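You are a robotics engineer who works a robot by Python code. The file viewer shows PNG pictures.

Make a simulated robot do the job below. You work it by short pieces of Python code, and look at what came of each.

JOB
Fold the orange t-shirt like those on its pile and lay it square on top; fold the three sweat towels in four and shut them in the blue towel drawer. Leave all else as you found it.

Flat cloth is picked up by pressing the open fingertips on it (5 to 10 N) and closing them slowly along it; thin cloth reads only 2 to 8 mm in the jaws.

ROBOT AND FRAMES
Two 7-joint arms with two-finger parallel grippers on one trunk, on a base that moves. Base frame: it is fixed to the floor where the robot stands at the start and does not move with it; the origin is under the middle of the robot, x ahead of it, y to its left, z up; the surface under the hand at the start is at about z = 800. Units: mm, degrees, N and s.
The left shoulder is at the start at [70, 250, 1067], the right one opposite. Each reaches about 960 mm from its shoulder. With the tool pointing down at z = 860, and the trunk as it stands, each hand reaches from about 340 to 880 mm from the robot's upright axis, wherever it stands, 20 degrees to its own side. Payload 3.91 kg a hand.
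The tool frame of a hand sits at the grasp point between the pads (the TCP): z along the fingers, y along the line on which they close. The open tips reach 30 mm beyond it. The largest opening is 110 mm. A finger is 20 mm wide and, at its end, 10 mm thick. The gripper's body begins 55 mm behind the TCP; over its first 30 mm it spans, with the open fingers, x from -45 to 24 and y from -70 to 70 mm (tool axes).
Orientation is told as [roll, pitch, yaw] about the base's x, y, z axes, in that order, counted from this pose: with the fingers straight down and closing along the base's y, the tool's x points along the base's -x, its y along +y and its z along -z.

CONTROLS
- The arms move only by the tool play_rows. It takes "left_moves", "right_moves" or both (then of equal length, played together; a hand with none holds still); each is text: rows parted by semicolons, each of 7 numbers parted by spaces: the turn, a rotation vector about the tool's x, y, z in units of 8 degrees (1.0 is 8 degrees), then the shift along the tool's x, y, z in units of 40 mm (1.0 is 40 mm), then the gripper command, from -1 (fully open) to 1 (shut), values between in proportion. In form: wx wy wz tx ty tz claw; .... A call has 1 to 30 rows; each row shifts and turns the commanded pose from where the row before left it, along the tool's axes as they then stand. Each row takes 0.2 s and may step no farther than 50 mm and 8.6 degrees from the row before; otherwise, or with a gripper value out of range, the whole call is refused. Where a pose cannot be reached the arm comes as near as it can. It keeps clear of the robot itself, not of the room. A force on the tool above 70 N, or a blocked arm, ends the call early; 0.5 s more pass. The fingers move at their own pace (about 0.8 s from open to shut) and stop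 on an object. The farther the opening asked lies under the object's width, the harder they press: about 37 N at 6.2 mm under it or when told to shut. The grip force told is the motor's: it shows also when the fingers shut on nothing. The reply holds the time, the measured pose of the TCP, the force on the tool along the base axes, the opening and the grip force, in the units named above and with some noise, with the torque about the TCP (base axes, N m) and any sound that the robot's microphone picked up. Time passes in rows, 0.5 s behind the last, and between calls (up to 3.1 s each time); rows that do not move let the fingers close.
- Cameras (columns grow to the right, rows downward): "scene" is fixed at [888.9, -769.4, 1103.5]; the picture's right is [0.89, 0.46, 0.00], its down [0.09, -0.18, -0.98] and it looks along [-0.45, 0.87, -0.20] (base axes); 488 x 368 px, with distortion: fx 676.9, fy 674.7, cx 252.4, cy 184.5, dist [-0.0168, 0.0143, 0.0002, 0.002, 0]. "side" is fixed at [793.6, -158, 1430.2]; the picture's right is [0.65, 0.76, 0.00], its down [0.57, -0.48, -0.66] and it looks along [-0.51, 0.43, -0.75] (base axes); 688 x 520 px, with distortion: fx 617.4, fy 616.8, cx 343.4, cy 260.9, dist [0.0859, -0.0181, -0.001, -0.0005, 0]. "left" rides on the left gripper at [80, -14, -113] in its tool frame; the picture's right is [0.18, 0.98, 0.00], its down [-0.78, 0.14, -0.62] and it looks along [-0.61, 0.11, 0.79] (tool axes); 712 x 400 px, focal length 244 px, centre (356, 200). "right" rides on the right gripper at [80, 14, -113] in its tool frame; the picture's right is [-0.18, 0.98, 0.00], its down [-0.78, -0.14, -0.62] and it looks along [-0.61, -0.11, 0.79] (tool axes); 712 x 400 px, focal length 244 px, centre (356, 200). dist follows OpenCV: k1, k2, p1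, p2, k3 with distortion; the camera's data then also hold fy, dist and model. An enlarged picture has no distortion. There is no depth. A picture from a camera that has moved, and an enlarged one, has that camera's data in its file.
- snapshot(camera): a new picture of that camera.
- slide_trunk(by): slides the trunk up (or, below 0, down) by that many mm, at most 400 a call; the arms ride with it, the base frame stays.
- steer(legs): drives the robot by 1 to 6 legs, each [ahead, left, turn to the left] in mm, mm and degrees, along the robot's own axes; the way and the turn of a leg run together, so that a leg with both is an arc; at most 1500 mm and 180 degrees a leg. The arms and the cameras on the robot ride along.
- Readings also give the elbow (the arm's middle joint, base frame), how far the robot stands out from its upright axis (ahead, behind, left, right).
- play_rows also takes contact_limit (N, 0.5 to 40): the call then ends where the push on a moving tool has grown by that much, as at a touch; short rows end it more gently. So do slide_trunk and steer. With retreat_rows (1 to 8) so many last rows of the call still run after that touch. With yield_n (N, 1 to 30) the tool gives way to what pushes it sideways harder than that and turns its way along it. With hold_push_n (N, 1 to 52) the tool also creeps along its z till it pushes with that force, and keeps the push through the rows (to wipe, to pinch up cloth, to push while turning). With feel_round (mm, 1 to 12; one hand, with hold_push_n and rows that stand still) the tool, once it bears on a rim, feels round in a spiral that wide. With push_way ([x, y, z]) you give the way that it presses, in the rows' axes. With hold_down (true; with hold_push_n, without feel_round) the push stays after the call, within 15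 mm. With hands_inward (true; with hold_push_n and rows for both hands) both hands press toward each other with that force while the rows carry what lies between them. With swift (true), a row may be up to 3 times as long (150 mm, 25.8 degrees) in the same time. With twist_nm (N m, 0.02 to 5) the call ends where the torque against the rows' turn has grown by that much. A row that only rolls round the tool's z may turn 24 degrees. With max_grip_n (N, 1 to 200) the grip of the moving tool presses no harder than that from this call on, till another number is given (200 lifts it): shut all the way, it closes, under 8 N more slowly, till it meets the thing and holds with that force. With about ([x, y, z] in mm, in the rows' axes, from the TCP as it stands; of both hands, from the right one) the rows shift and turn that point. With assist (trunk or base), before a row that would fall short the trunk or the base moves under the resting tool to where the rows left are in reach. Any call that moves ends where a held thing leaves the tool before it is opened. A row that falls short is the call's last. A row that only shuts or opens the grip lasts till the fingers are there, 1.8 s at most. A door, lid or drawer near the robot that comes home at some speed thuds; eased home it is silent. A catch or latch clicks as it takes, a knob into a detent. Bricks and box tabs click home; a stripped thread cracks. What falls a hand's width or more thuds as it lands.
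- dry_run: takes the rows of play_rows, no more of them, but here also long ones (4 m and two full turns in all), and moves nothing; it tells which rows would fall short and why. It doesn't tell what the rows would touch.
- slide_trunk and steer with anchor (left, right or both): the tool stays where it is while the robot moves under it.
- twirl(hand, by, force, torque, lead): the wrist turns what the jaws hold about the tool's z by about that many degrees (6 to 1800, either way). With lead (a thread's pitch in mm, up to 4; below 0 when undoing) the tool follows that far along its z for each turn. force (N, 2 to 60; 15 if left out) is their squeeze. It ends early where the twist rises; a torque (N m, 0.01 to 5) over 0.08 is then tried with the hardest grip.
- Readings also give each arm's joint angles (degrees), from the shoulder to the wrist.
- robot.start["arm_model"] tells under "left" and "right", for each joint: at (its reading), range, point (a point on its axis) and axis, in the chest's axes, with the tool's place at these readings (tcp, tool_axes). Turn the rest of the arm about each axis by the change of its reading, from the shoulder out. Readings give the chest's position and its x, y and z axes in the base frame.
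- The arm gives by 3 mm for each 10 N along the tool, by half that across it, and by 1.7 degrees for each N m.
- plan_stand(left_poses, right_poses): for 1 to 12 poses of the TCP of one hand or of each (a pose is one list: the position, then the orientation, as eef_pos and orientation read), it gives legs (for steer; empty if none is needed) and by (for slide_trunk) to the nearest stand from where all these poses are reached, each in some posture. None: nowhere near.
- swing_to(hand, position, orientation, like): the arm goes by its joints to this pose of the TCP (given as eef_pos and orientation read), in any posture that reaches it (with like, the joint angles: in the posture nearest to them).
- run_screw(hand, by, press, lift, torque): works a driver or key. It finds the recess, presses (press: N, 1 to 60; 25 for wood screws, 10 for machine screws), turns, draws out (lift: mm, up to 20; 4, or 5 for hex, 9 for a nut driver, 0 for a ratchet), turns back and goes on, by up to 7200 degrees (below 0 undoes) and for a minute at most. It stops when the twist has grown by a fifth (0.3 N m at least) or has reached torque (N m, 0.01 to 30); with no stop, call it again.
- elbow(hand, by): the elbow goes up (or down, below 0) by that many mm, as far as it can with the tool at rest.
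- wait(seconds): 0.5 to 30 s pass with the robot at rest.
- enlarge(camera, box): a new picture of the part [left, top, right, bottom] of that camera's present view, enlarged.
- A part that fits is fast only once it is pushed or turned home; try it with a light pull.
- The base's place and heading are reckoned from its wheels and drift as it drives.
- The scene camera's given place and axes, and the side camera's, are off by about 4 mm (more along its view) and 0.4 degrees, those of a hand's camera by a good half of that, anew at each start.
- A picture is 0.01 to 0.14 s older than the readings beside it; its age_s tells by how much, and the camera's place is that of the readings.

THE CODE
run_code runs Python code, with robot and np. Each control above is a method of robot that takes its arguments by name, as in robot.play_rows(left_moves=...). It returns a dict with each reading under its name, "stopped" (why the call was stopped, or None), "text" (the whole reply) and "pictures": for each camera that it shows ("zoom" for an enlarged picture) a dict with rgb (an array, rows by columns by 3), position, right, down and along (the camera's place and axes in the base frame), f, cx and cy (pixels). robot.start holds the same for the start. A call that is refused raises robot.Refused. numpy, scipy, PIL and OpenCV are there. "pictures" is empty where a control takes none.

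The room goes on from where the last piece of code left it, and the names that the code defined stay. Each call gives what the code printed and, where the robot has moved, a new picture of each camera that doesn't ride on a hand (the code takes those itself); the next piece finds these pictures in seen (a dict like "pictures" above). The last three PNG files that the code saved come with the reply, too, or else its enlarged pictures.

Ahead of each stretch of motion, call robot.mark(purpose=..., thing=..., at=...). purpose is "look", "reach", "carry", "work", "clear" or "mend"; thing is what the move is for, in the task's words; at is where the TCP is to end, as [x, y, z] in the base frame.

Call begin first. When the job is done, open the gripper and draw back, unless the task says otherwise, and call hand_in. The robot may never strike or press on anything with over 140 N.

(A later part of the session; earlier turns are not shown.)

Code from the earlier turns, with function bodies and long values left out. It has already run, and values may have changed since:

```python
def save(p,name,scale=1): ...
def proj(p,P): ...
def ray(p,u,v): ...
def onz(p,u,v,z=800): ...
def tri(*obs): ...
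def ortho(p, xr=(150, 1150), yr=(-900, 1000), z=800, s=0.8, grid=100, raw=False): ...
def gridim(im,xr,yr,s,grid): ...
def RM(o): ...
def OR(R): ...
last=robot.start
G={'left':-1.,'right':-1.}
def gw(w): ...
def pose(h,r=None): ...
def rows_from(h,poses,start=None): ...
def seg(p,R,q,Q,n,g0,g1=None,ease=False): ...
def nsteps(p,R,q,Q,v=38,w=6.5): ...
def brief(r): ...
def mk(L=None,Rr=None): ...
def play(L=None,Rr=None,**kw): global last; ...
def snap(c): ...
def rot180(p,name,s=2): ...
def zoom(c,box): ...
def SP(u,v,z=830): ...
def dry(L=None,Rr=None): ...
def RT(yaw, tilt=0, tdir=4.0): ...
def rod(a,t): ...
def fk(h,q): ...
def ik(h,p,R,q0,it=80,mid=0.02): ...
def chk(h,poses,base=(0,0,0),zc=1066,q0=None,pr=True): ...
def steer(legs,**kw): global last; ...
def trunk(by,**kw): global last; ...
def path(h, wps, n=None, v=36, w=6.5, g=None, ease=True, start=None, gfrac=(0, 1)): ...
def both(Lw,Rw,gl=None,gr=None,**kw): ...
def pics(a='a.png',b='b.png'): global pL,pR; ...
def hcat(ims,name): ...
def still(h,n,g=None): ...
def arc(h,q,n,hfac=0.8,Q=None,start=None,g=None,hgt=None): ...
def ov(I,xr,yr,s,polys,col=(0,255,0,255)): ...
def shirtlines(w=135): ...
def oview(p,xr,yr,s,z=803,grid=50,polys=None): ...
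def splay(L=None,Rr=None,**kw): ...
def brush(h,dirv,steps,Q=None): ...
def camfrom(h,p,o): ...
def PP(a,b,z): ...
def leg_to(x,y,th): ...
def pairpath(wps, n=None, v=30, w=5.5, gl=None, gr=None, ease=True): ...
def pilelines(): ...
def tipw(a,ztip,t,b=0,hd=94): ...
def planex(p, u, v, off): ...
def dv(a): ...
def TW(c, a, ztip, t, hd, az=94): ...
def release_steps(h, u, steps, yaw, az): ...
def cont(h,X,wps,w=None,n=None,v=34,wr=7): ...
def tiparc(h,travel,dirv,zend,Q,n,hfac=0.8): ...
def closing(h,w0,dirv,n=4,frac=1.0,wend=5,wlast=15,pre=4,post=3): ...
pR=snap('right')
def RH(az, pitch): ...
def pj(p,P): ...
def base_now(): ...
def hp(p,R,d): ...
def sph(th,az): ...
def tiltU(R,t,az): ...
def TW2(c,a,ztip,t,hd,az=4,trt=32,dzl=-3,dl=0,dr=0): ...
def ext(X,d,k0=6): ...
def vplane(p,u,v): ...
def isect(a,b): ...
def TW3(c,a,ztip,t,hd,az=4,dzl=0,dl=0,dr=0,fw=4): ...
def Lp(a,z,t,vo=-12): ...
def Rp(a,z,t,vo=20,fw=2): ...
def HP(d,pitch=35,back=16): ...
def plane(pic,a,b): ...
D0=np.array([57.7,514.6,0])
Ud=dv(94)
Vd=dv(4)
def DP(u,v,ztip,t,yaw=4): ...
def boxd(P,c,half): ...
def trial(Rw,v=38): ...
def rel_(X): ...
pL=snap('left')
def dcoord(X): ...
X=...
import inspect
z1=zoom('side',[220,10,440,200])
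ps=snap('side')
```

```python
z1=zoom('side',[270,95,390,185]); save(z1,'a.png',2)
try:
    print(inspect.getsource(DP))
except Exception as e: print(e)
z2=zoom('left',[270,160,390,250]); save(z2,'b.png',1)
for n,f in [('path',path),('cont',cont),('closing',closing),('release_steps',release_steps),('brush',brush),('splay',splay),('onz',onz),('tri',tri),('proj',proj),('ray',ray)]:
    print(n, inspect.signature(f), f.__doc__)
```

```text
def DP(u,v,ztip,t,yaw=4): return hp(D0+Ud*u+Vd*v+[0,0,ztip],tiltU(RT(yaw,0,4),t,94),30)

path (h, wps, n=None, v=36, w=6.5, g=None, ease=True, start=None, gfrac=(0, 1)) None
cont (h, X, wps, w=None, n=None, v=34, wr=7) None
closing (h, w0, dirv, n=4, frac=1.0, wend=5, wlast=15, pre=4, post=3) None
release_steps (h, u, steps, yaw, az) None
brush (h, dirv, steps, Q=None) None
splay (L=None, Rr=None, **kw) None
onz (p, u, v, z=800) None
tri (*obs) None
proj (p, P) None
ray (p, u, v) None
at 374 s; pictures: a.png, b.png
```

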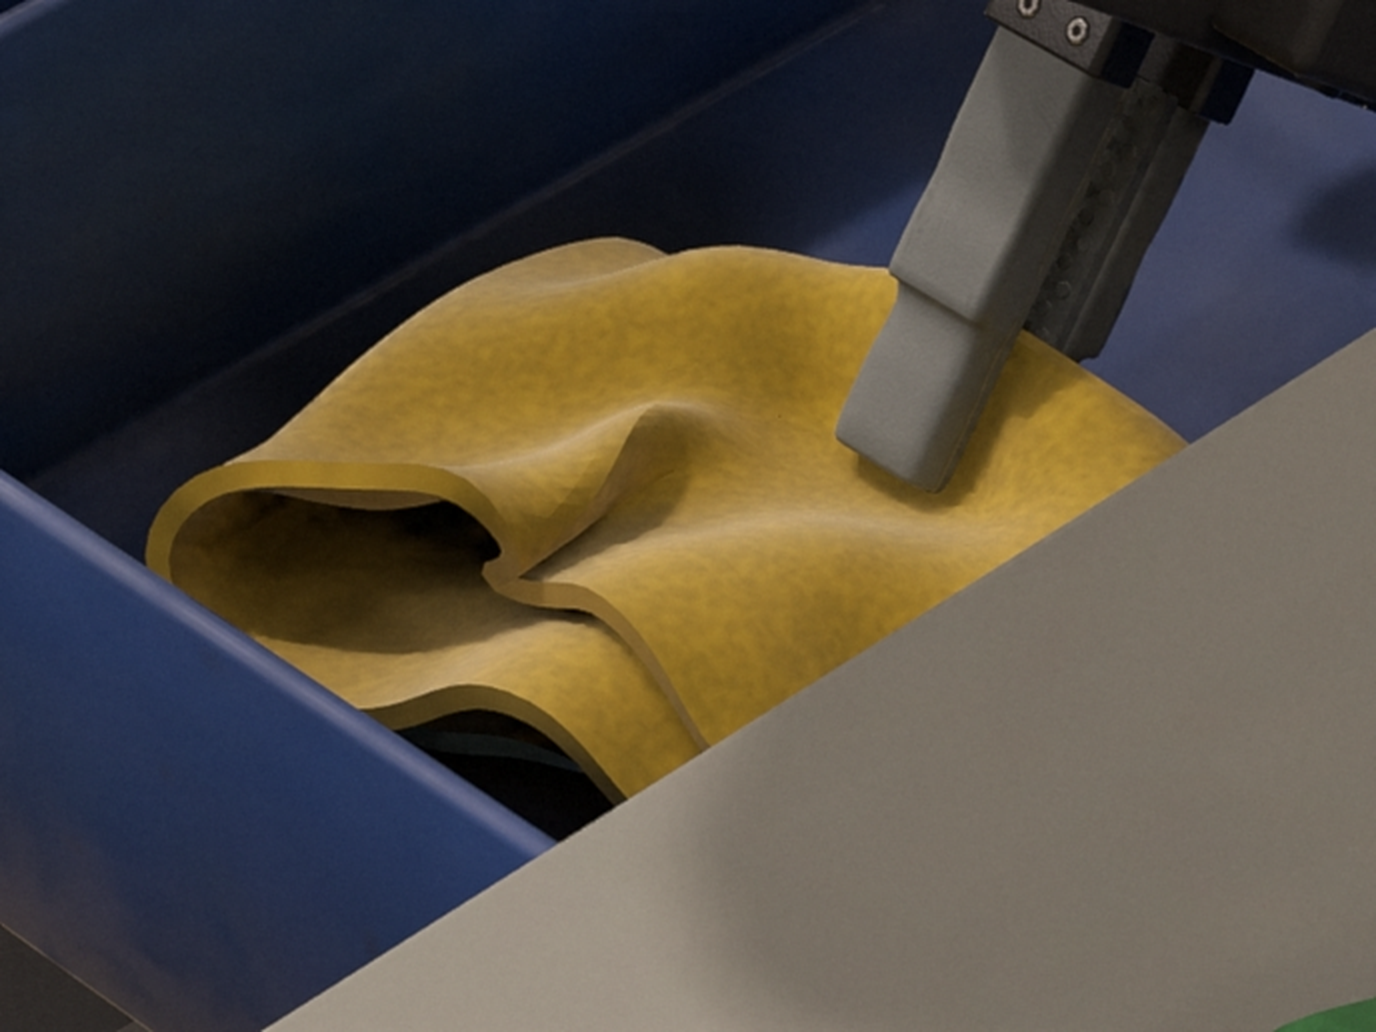

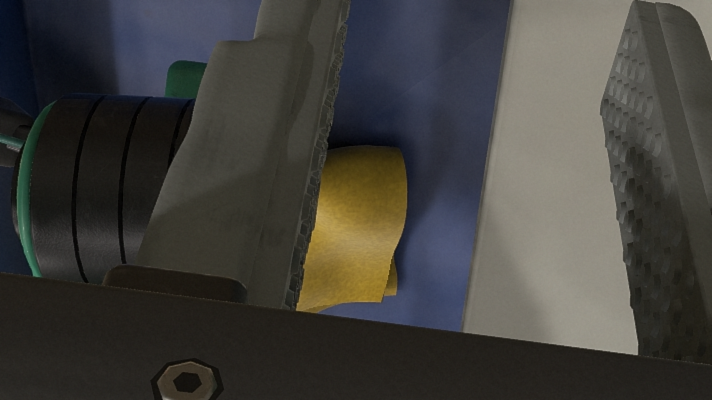

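```python
import dis
print(G, type(last), list(last.keys()))
X=path('right',[DP(-30,-4,698,-36)],n=3,g=gw(30))
print(type(X)); print(X)
print(still('right',2))
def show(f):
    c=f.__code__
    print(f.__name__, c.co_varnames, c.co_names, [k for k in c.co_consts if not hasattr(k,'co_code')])
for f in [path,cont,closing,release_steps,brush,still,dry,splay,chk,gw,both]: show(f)
print(G)
```

```text
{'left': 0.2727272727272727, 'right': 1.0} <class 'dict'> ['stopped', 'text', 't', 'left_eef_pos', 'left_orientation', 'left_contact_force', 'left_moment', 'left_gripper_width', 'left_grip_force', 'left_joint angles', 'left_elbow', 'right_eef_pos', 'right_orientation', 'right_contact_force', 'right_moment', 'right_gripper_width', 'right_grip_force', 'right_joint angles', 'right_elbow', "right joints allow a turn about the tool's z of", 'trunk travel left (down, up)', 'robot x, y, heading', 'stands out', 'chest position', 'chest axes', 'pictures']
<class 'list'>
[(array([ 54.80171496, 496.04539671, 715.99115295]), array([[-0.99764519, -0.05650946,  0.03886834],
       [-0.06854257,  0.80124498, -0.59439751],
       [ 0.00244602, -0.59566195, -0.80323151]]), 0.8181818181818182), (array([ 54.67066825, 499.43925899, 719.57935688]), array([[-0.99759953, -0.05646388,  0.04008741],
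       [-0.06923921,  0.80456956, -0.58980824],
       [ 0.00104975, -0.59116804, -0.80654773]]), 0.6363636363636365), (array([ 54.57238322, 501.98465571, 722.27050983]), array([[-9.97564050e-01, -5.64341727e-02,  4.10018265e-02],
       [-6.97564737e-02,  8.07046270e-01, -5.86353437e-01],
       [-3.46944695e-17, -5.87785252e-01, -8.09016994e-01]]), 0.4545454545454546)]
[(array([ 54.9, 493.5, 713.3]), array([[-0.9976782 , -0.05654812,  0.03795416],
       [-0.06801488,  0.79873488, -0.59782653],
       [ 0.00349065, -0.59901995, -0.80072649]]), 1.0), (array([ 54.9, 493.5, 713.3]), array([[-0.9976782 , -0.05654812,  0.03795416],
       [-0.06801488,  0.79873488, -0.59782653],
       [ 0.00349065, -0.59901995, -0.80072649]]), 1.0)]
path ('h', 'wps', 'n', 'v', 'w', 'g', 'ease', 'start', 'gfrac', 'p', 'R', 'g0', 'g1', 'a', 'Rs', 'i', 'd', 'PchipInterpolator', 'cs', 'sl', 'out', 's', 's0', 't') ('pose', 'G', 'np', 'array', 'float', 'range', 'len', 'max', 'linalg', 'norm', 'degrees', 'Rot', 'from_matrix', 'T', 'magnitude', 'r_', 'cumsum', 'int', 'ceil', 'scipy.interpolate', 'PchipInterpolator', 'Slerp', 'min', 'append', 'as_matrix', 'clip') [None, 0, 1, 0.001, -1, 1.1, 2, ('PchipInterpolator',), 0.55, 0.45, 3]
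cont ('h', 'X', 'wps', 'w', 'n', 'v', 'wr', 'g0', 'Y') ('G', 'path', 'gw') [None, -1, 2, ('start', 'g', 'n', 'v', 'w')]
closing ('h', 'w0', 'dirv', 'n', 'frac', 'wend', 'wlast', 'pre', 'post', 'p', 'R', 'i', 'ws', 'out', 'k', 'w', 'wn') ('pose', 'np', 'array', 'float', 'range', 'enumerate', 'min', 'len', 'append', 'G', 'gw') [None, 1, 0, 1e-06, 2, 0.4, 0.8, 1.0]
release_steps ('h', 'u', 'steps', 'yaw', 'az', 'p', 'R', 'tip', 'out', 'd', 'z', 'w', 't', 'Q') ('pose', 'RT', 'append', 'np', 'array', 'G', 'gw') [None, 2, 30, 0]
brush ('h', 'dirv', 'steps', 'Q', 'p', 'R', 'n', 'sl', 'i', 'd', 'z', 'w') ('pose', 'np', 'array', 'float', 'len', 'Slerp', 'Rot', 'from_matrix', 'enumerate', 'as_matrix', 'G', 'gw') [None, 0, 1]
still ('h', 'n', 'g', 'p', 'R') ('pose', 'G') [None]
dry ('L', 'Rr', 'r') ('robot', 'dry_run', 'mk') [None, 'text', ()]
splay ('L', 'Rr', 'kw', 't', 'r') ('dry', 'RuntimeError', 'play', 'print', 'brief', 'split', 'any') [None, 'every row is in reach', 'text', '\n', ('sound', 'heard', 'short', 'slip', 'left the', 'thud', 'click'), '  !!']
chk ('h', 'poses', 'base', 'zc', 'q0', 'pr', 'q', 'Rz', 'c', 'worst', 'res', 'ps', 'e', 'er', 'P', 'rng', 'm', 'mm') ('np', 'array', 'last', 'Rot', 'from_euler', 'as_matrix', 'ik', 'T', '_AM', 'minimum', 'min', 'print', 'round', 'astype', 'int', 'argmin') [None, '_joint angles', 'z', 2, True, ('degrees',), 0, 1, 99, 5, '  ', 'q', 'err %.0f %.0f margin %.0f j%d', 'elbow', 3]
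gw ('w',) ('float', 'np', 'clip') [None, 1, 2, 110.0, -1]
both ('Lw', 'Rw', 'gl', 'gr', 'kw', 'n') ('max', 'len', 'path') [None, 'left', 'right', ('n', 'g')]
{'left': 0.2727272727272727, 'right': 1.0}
at 374 s; pictures: none, as the robot has not moved
```

```python
p,R=pose('right')
zt=R[:,2]
X=[(p,R,gw(20)),(p-2*zt,R,gw(30)),(p-8*zt,R,gw(32))]
X=cont('right',X,[(p-38*zt,R),DP(-30,-4,770,-15)],w=32,v=22)
robot.mark(purpose='clear',thing='yellow sweat towel',at=[float(a) for a in X[-1][0]])
r=splay(None,X)
z1=zoom('side',[260,85,400,190]); save(z1,'c.png',2)
pics('a.png','b.png')
```

```text
t=375.9 stop=None
 l p=[ 146.5  787.7 1048.4] o=[ -3.    0.  -90.2] F=[ 0.  -0.2  0.1] w=40.3 gf=0.1 q=[ 88  32 -98 119  87 -83  -7]
 r p=[ 56.  491.6 798.4] o=[-14.5  -0.2   3.9] F=[ 0.2  0.  -0.3] w=30.4 gf=0.1 q=[  58   41 -112  119   45  -83   91]
at 376 s; pictures: scene, side, c.png, a.png, b.png
```

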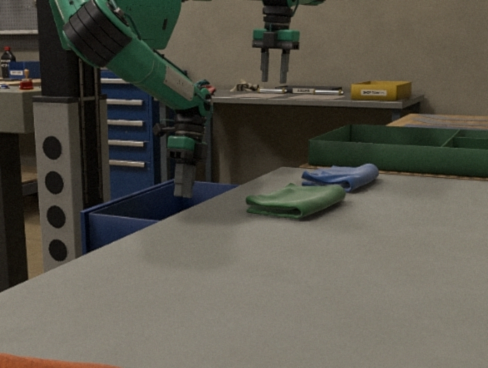

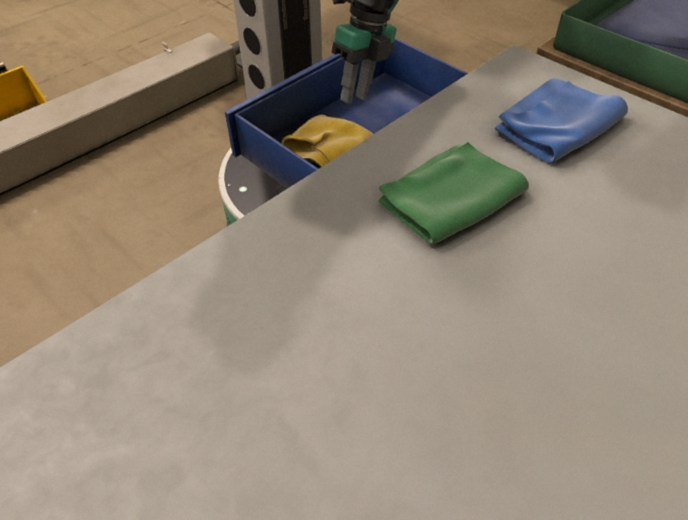

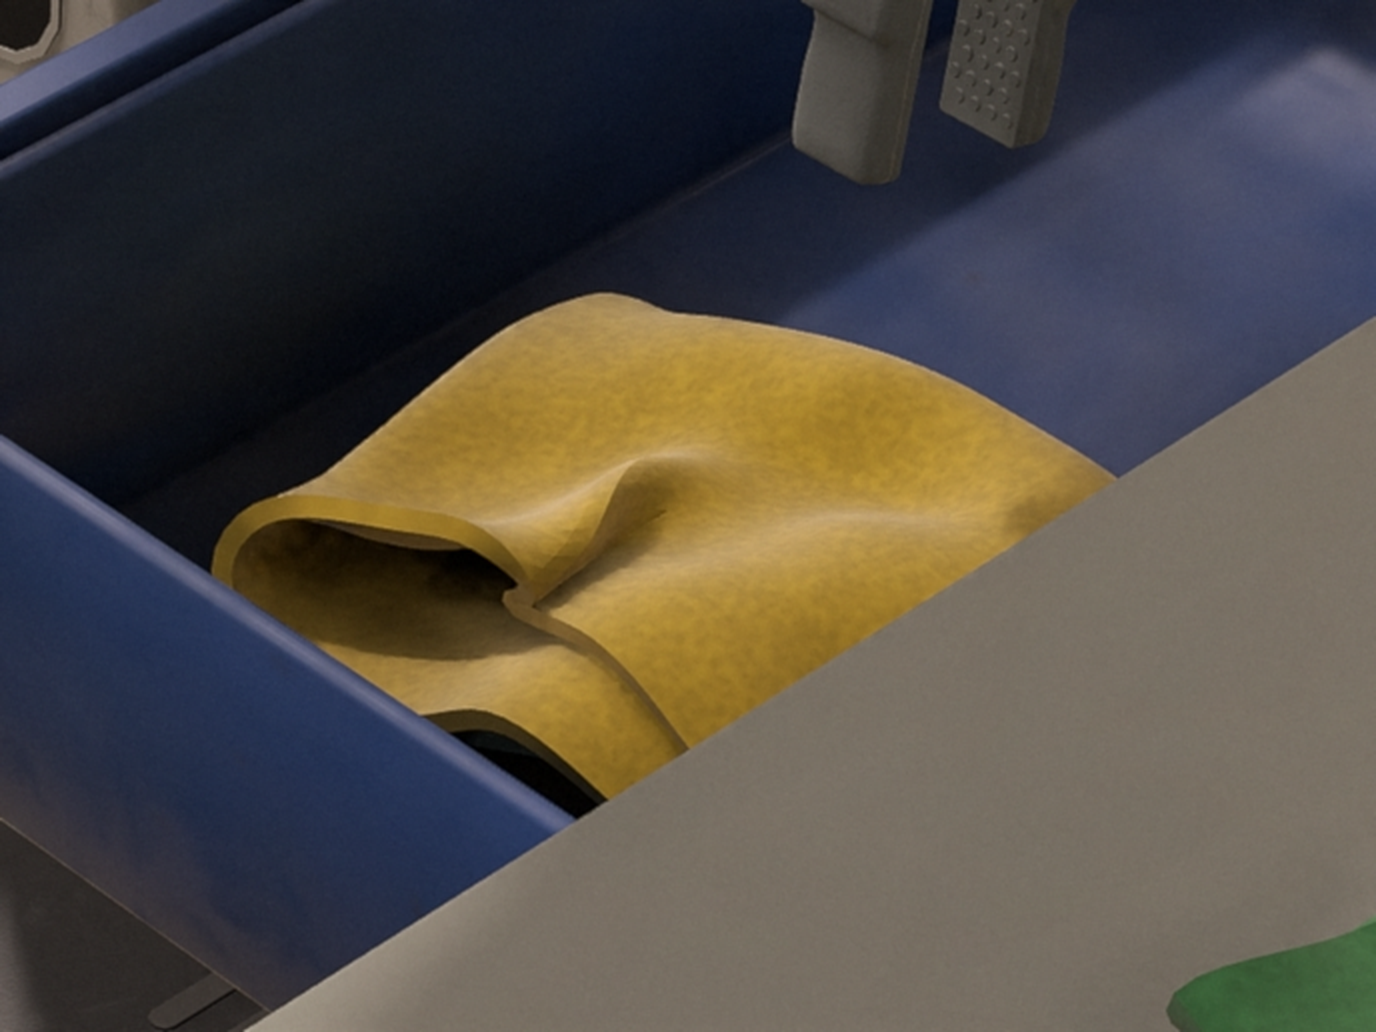

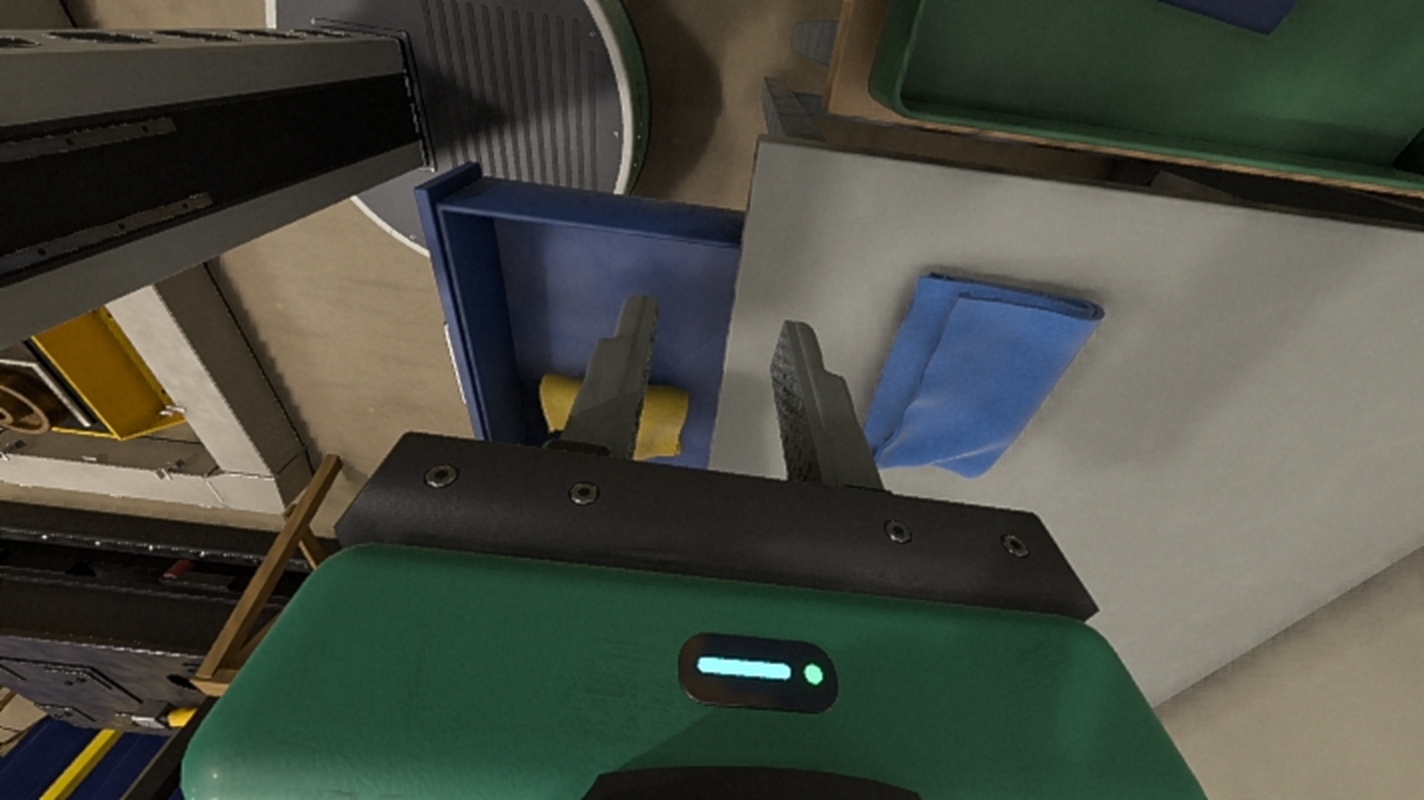

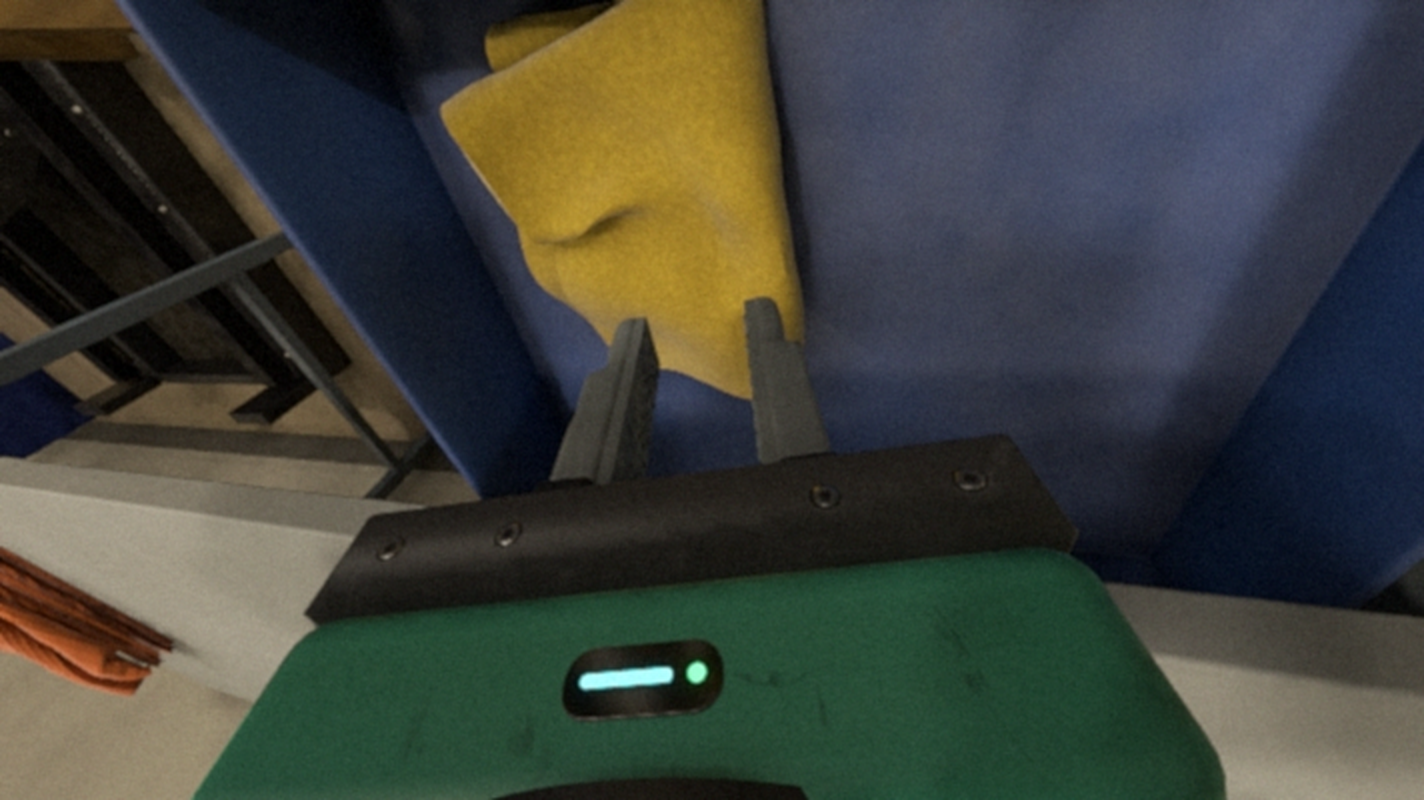

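```python
zS=z1
im=oview(pR,(-80,200),(300,560),3.0,z=695,grid=50)
print(type(im))
try:
    save(im,'a.png')
except Exception as e:
    print(e)
    from PIL import Image
    Image.fromarray(np.array(im)).save('a.png')
zR=zoom('right',[200,0,420,210]); save(zR,'b.png',2)
print(zR['rgb'].shape, zS['rgb'].shape)
```

```text
<class 'PIL.Image.Image'>
'Image' object is not subscriptable
(400, 712, 3) (516, 688, 3)
at 376 s; pictures: a.png, b.png
```

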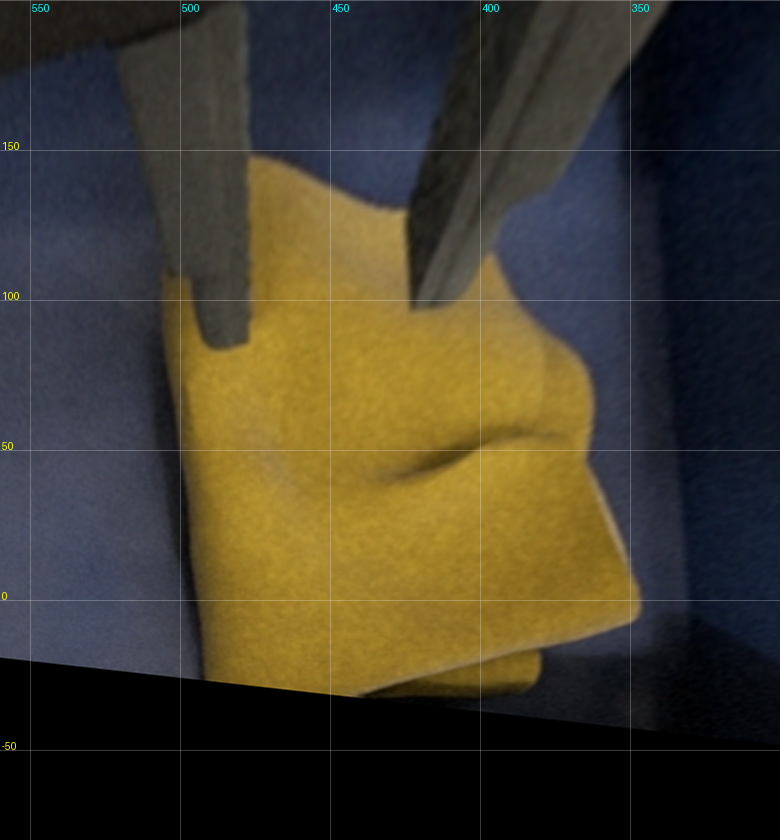

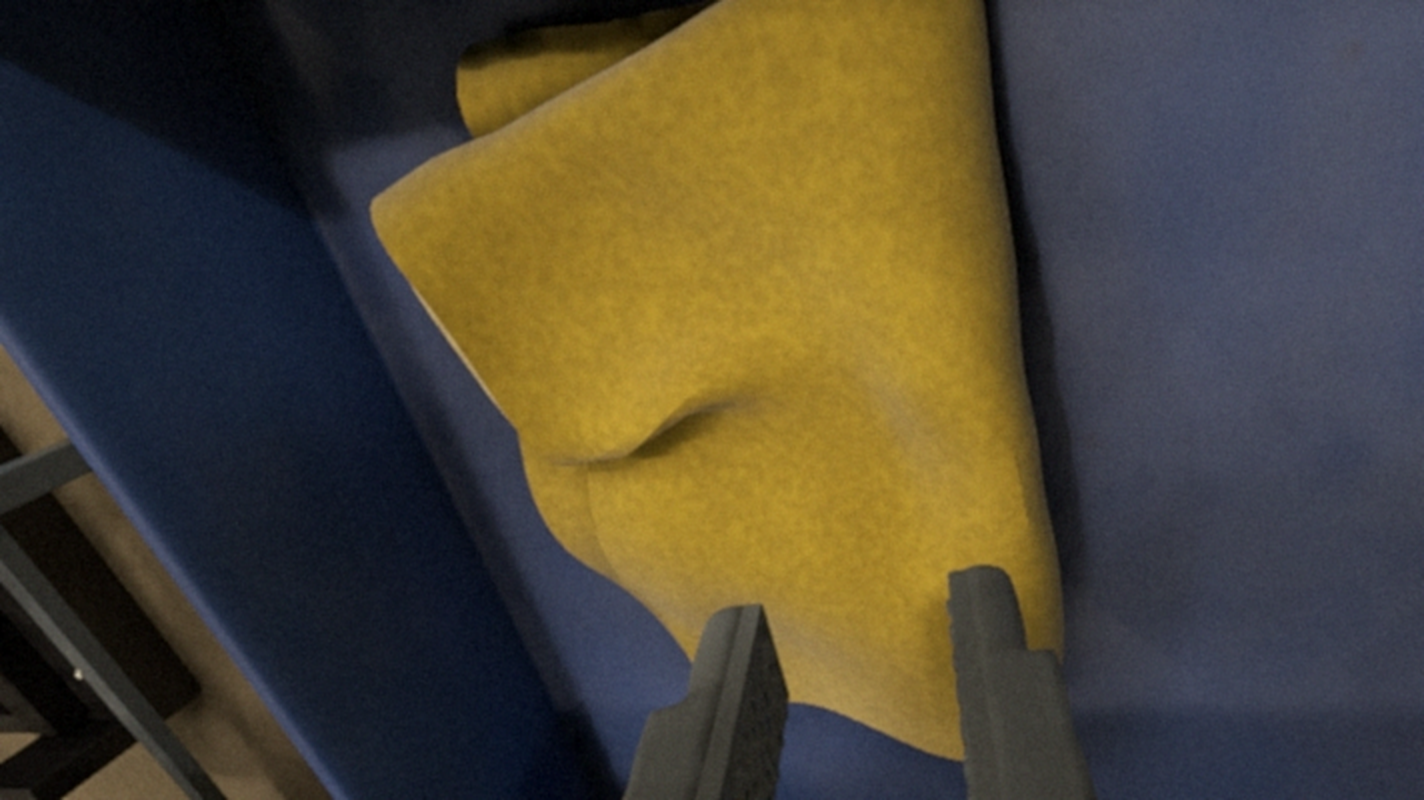

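```python
import copy
zS2=dict(zS); zS2['position']=np.array(zS['position'])+np.array([5,-5,0])
for n,a,b in [('pleat apex',(640,462),(700,405)),('pleat edge',(515,598),(560,462)),('loop out',(215,560),(375,205)),('loop top',(330,500),(430,310)),('arch top',(470,715),(535,505)),('top edge mid',(590,632),(592,530))]:
    o=tri((zS2,a[0]/2,a[1]/2),(zR,b[0]/2,b[1]/2))
    P=o[0] if isinstance(o,tuple) else o
    print(n,np.round(o[0],0) if isinstance(o,tuple) else np.round(o,0), o[1:] if isinstance(o,tuple) else '', np.round(dcoord(P)))
for n,b,z in [('bottom loop corner',(460,65),680),('far spine corner',(960,758),680),('far edge',(790,703),680),('spine',(1010,270),685),('spine',(1060,620),685)]:
    print(n,np.round(dcoord(onz(zR,b[0]/2,b[1]/2,z))))
for n,b,z in [('near spine corner',(548,376),690),('far spine corner',(686,392),685),('far open corner',(680,455),680)]:
    print(n,np.round(dcoord(onz(pL,b[0]/2,b[1]/2,z))))
```

```text
pleat apex [ 39. 430. 711.] ([3.641278959284424, 3.641278959284434],) [-25. -83. 711.]
pleat edge [ 53. 388. 708.] ([4.067424309273648, 4.067424309273593],) [ -14. -126.  708.]
loop out [ -3. 358. 700.] ([4.404859040774157, 4.404859040774328],) [ -72. -152.  700.]
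loop top [ 15. 374. 716.] ([3.5985523406625894, 3.598552340662559],) [ -53. -137.  716.]
arch top [ 67. 367. 699.] ([2.330256152231757, 2.330256152231599],) [  -1. -148.  699.]
top edge mid [ 71. 391. 709.] ([4.404742378125551, 4.404742378125547],) [   4. -124.  709.]
bottom loop corner [ -96. -135.  680.]
far spine corner [ 99. -49. 680.]
far edge [  77. -102.  680.]
spine [-40. -18. 685.]
spine [ 46. -13. 685.]
near spine corner [-80.  -8. 690.]
far spine corner [ 86. -12. 685.]
far open corner [  86. -124.  680.]
at 376 s; pictures: none, as the robot has not moved
```

```python
def DQ(u,v,z,tu=0,tv=0,yaw=4):
    R=tiltU(tiltU(RT(yaw,0,4),tv,4),tu,94)
    return hp(D0+Ud*u+Vd*v+[0,0,z],R,30)
W=[DQ(-85,-26,745,-4,4),DQ(-106,-36,712,0,6),DQ(-106,-41,692,0,6)]
X=path('right',W,g=gw(32),v=20)
print(len(X)); print(dry(None,X))
robot.mark(purpose='mend',thing='yellow sweat towel',at=[float(a) for a in X[-1][0]])
r=splay(None,X)
z1=zoom('side',[260,85,400,190]); save(z1,'c.png',2)
pics('a.png','b.png')
```

```text
8
every row is in reach
t=378.5 stop=None
 l p=[ 146.2  787.  1048.5] o=[ -3.    0.1 -90.2] F=[ 0.2 -0.3  0.2] w=40.3 gf=0.0 q=[ 88  32 -98 119  87 -83  -7]
 r p=[ 20.6 405.3 721.9] o=[-0.3 -5.8  4.3] F=[ 0.  -0.1  0.5] w=30.4 gf=0.1 q=[  48   57 -115  115   26  -54   88]
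at 378 s; pictures: scene, side, c.png, a.png, b.png
```

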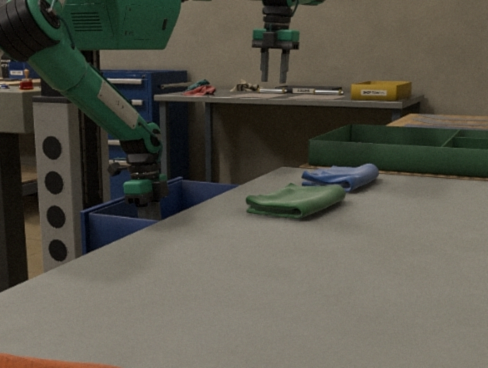

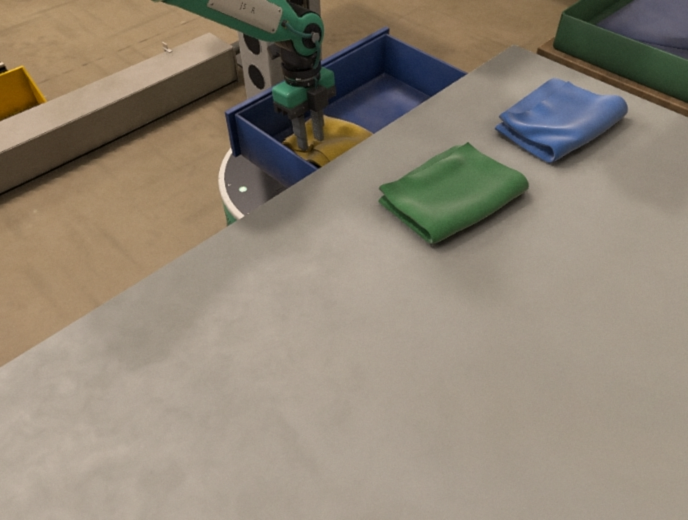

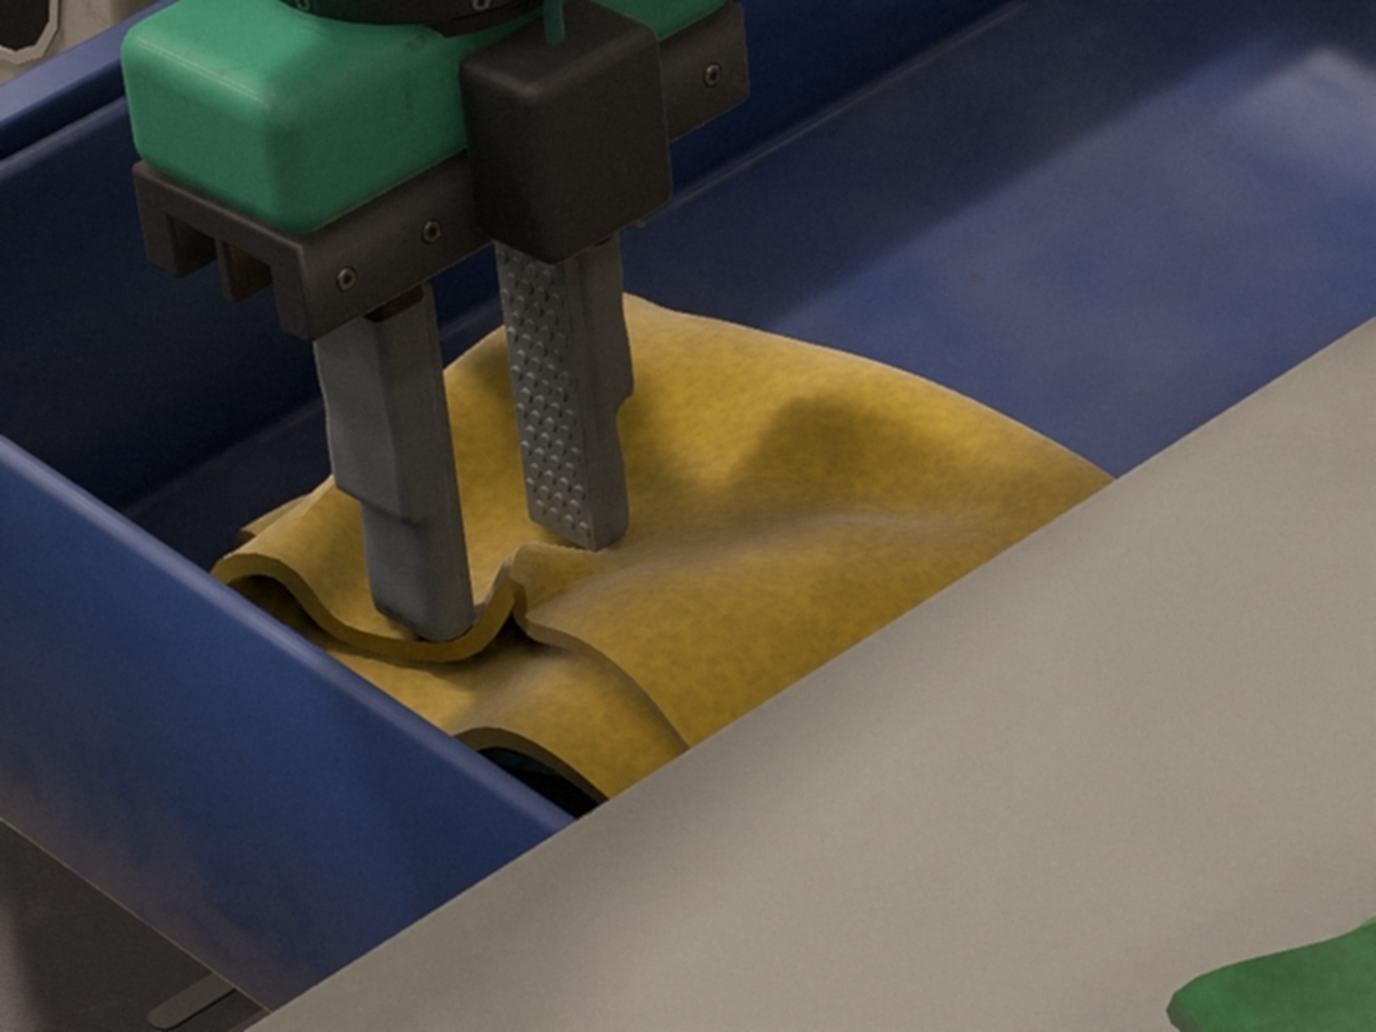

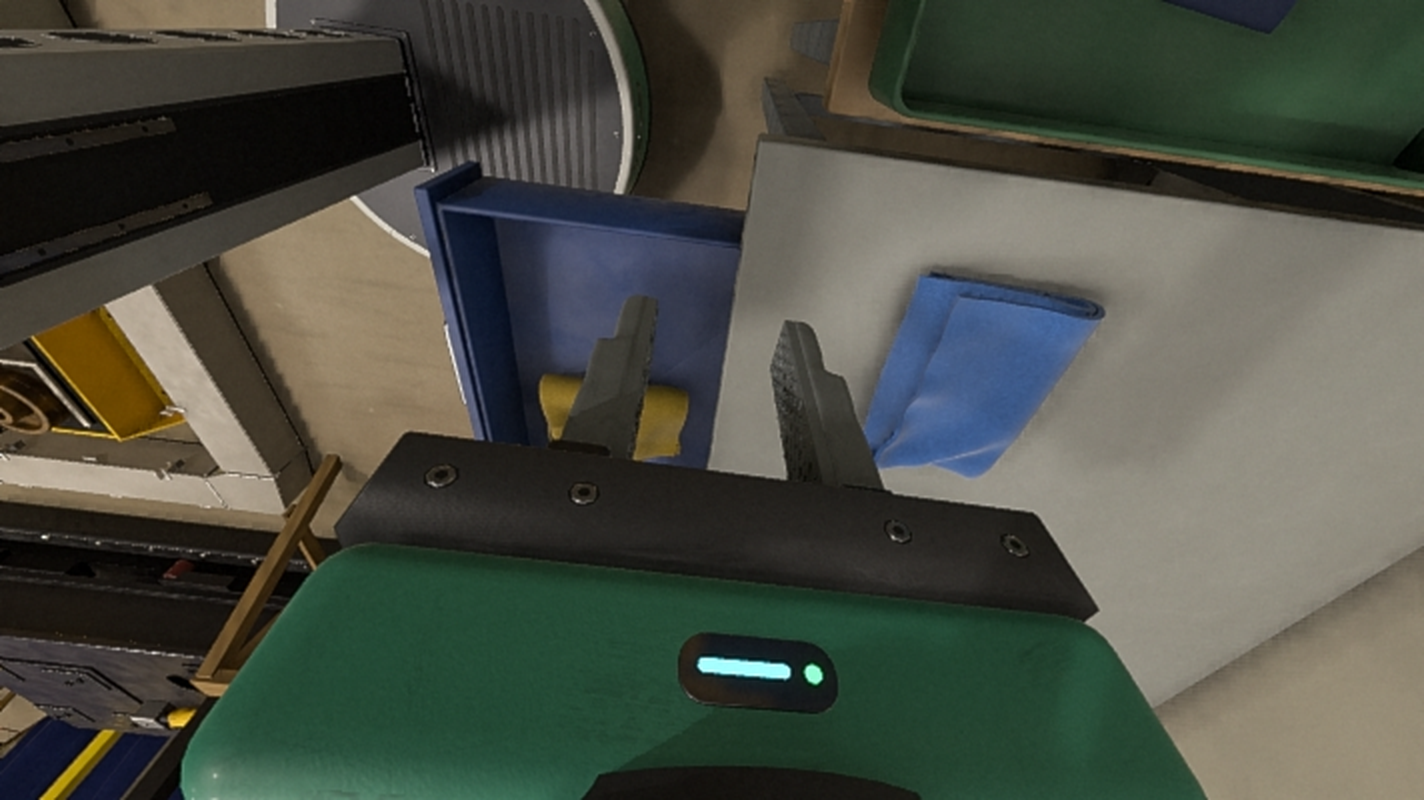

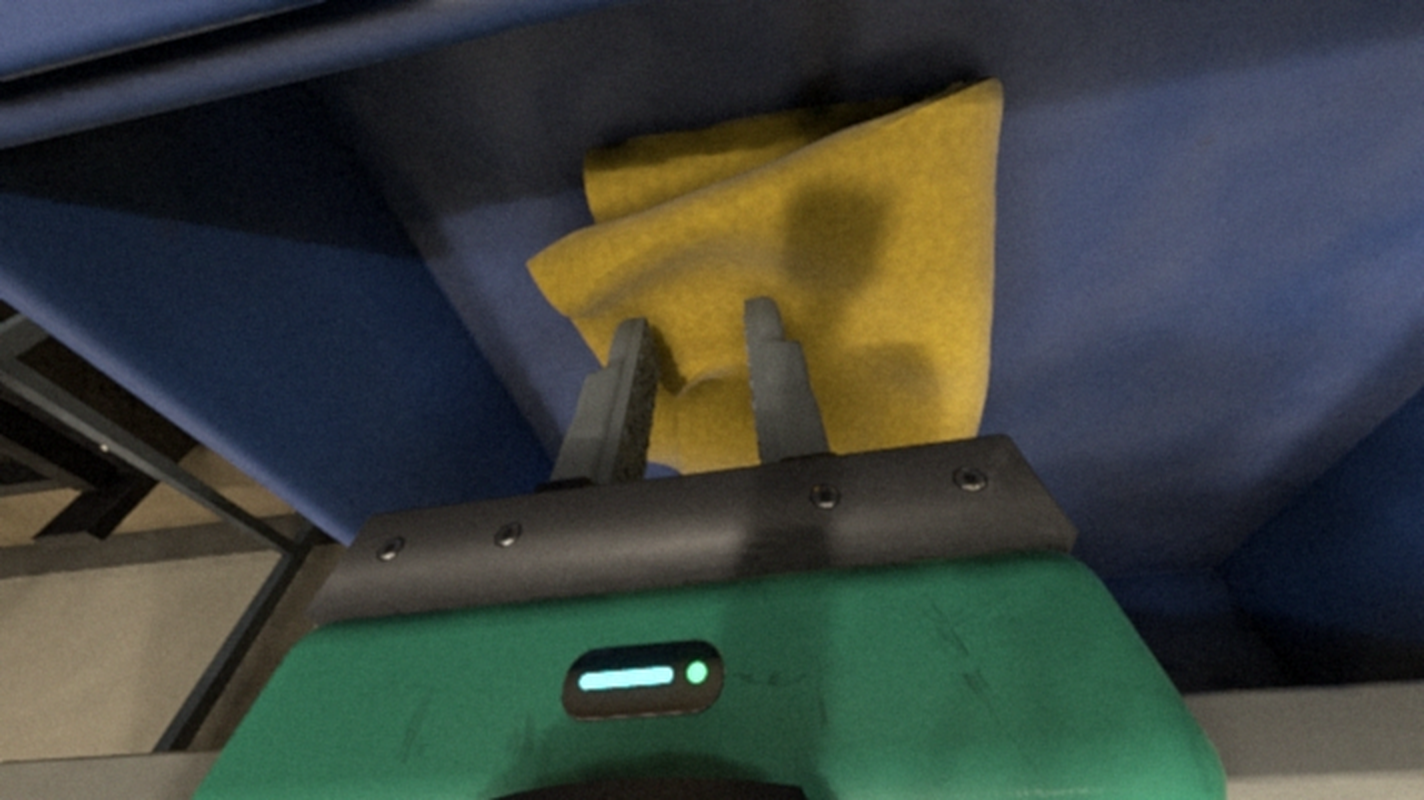

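```python
X=path('right',[DQ(-104,-71,691,0,6)],g=gw(32),n=6)
robot.mark(purpose='mend',thing='yellow sweat towel',at=[float(a) for a in X[-1][0]])
r=splay(None,X)
z1=zoom('side',[260,85,400,190]); save(z1,'c.png',2)
pR=snap('right'); save(pR,'b.png',2)
```

```text
t=380.0 stop=None
 l p=[ 146.2  787.  1048.5] o=[ -3.    0.1 -90.2] F=[ 0.2 -0.3  0. ] w=40.3 gf=0.1 q=[ 88  32 -98 119  87 -83  -7]
 r p=[ -8.5 406.2 721.5] o=[ 0.2 -6.   4.2] F=[ 0.2 -0.3  0.5] w=30.4 gf=0.0 q=[  46   58 -116  118   21  -54   91]
at 380 s; pictures: scene, side, c.png, b.png
```

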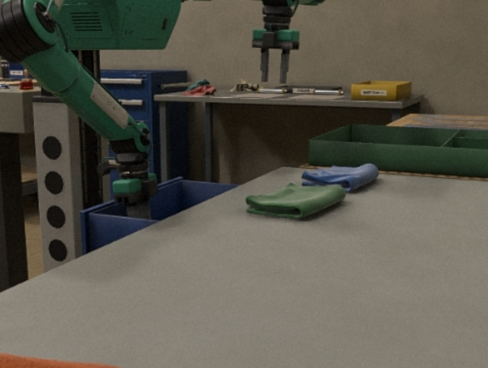

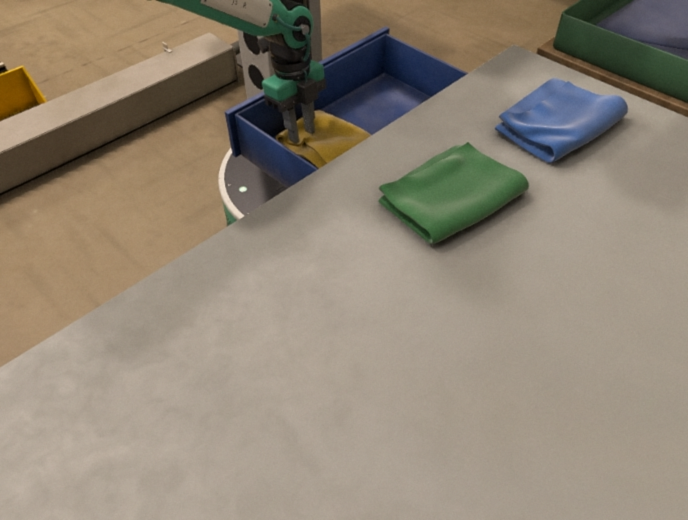

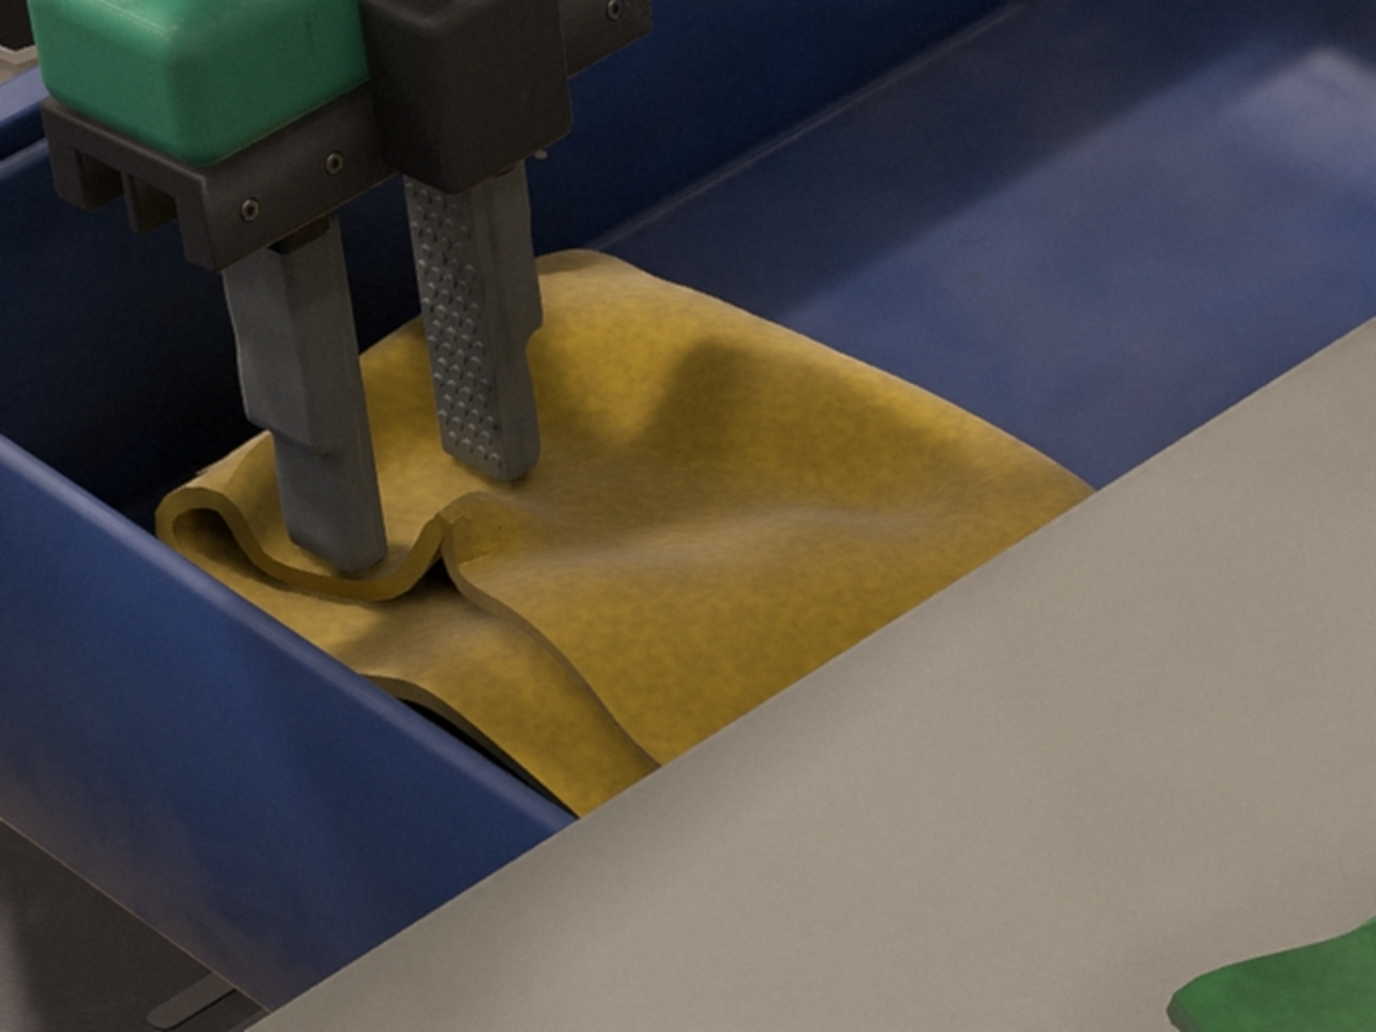

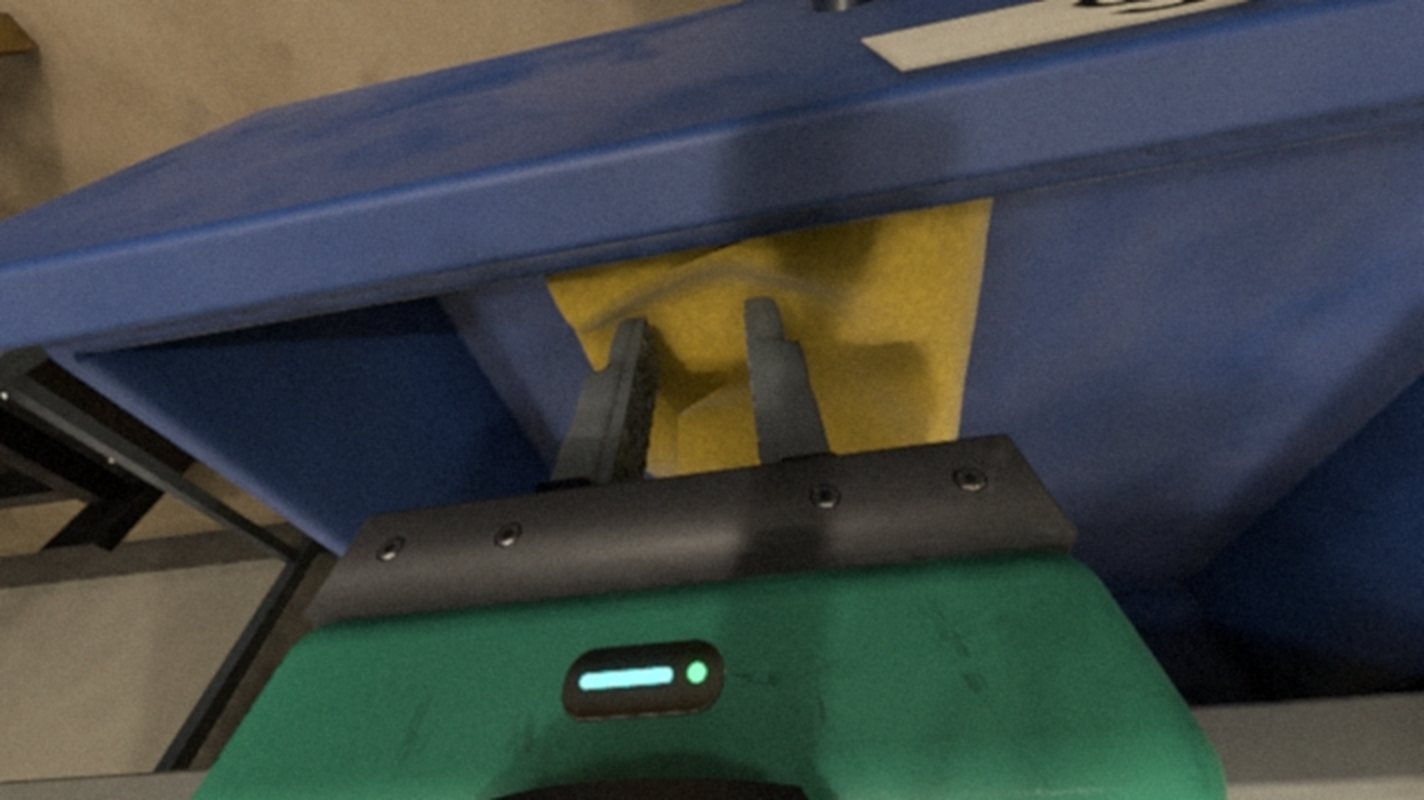

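```python
X=path('right',[DQ(-102,-66,722,0,5),DQ(-90,-20,742,0,0)],g=gw(50),v=20)
robot.mark(purpose='mend',thing='yellow sweat towel',at=[float(a) for a in X[-1][0]])
r=splay(None,X)
z1=zoom('side',[260,85,400,190]); save(z1,'c.png',2)
pics('a.png','b.png')
```

```text
t=381.5 stop=None
 l p=[ 146.6  787.2 1048.4] o=[ -3.    0.  -90.2] F=[ 0.2 -0.3  0. ] w=40.3 gf=0.0 q=[ 88  32 -98 119  87 -83  -7]
 r p=[ 43.7 423.3 771.2] o=[-0.2  0.1  3.7] F=[ 0.  -0.2 -0.3] w=50.6 gf=0.0 q=[  57   57 -114  119   42  -59   81]
at 382 s; pictures: scene, side, c.png, a.png, b.png
```

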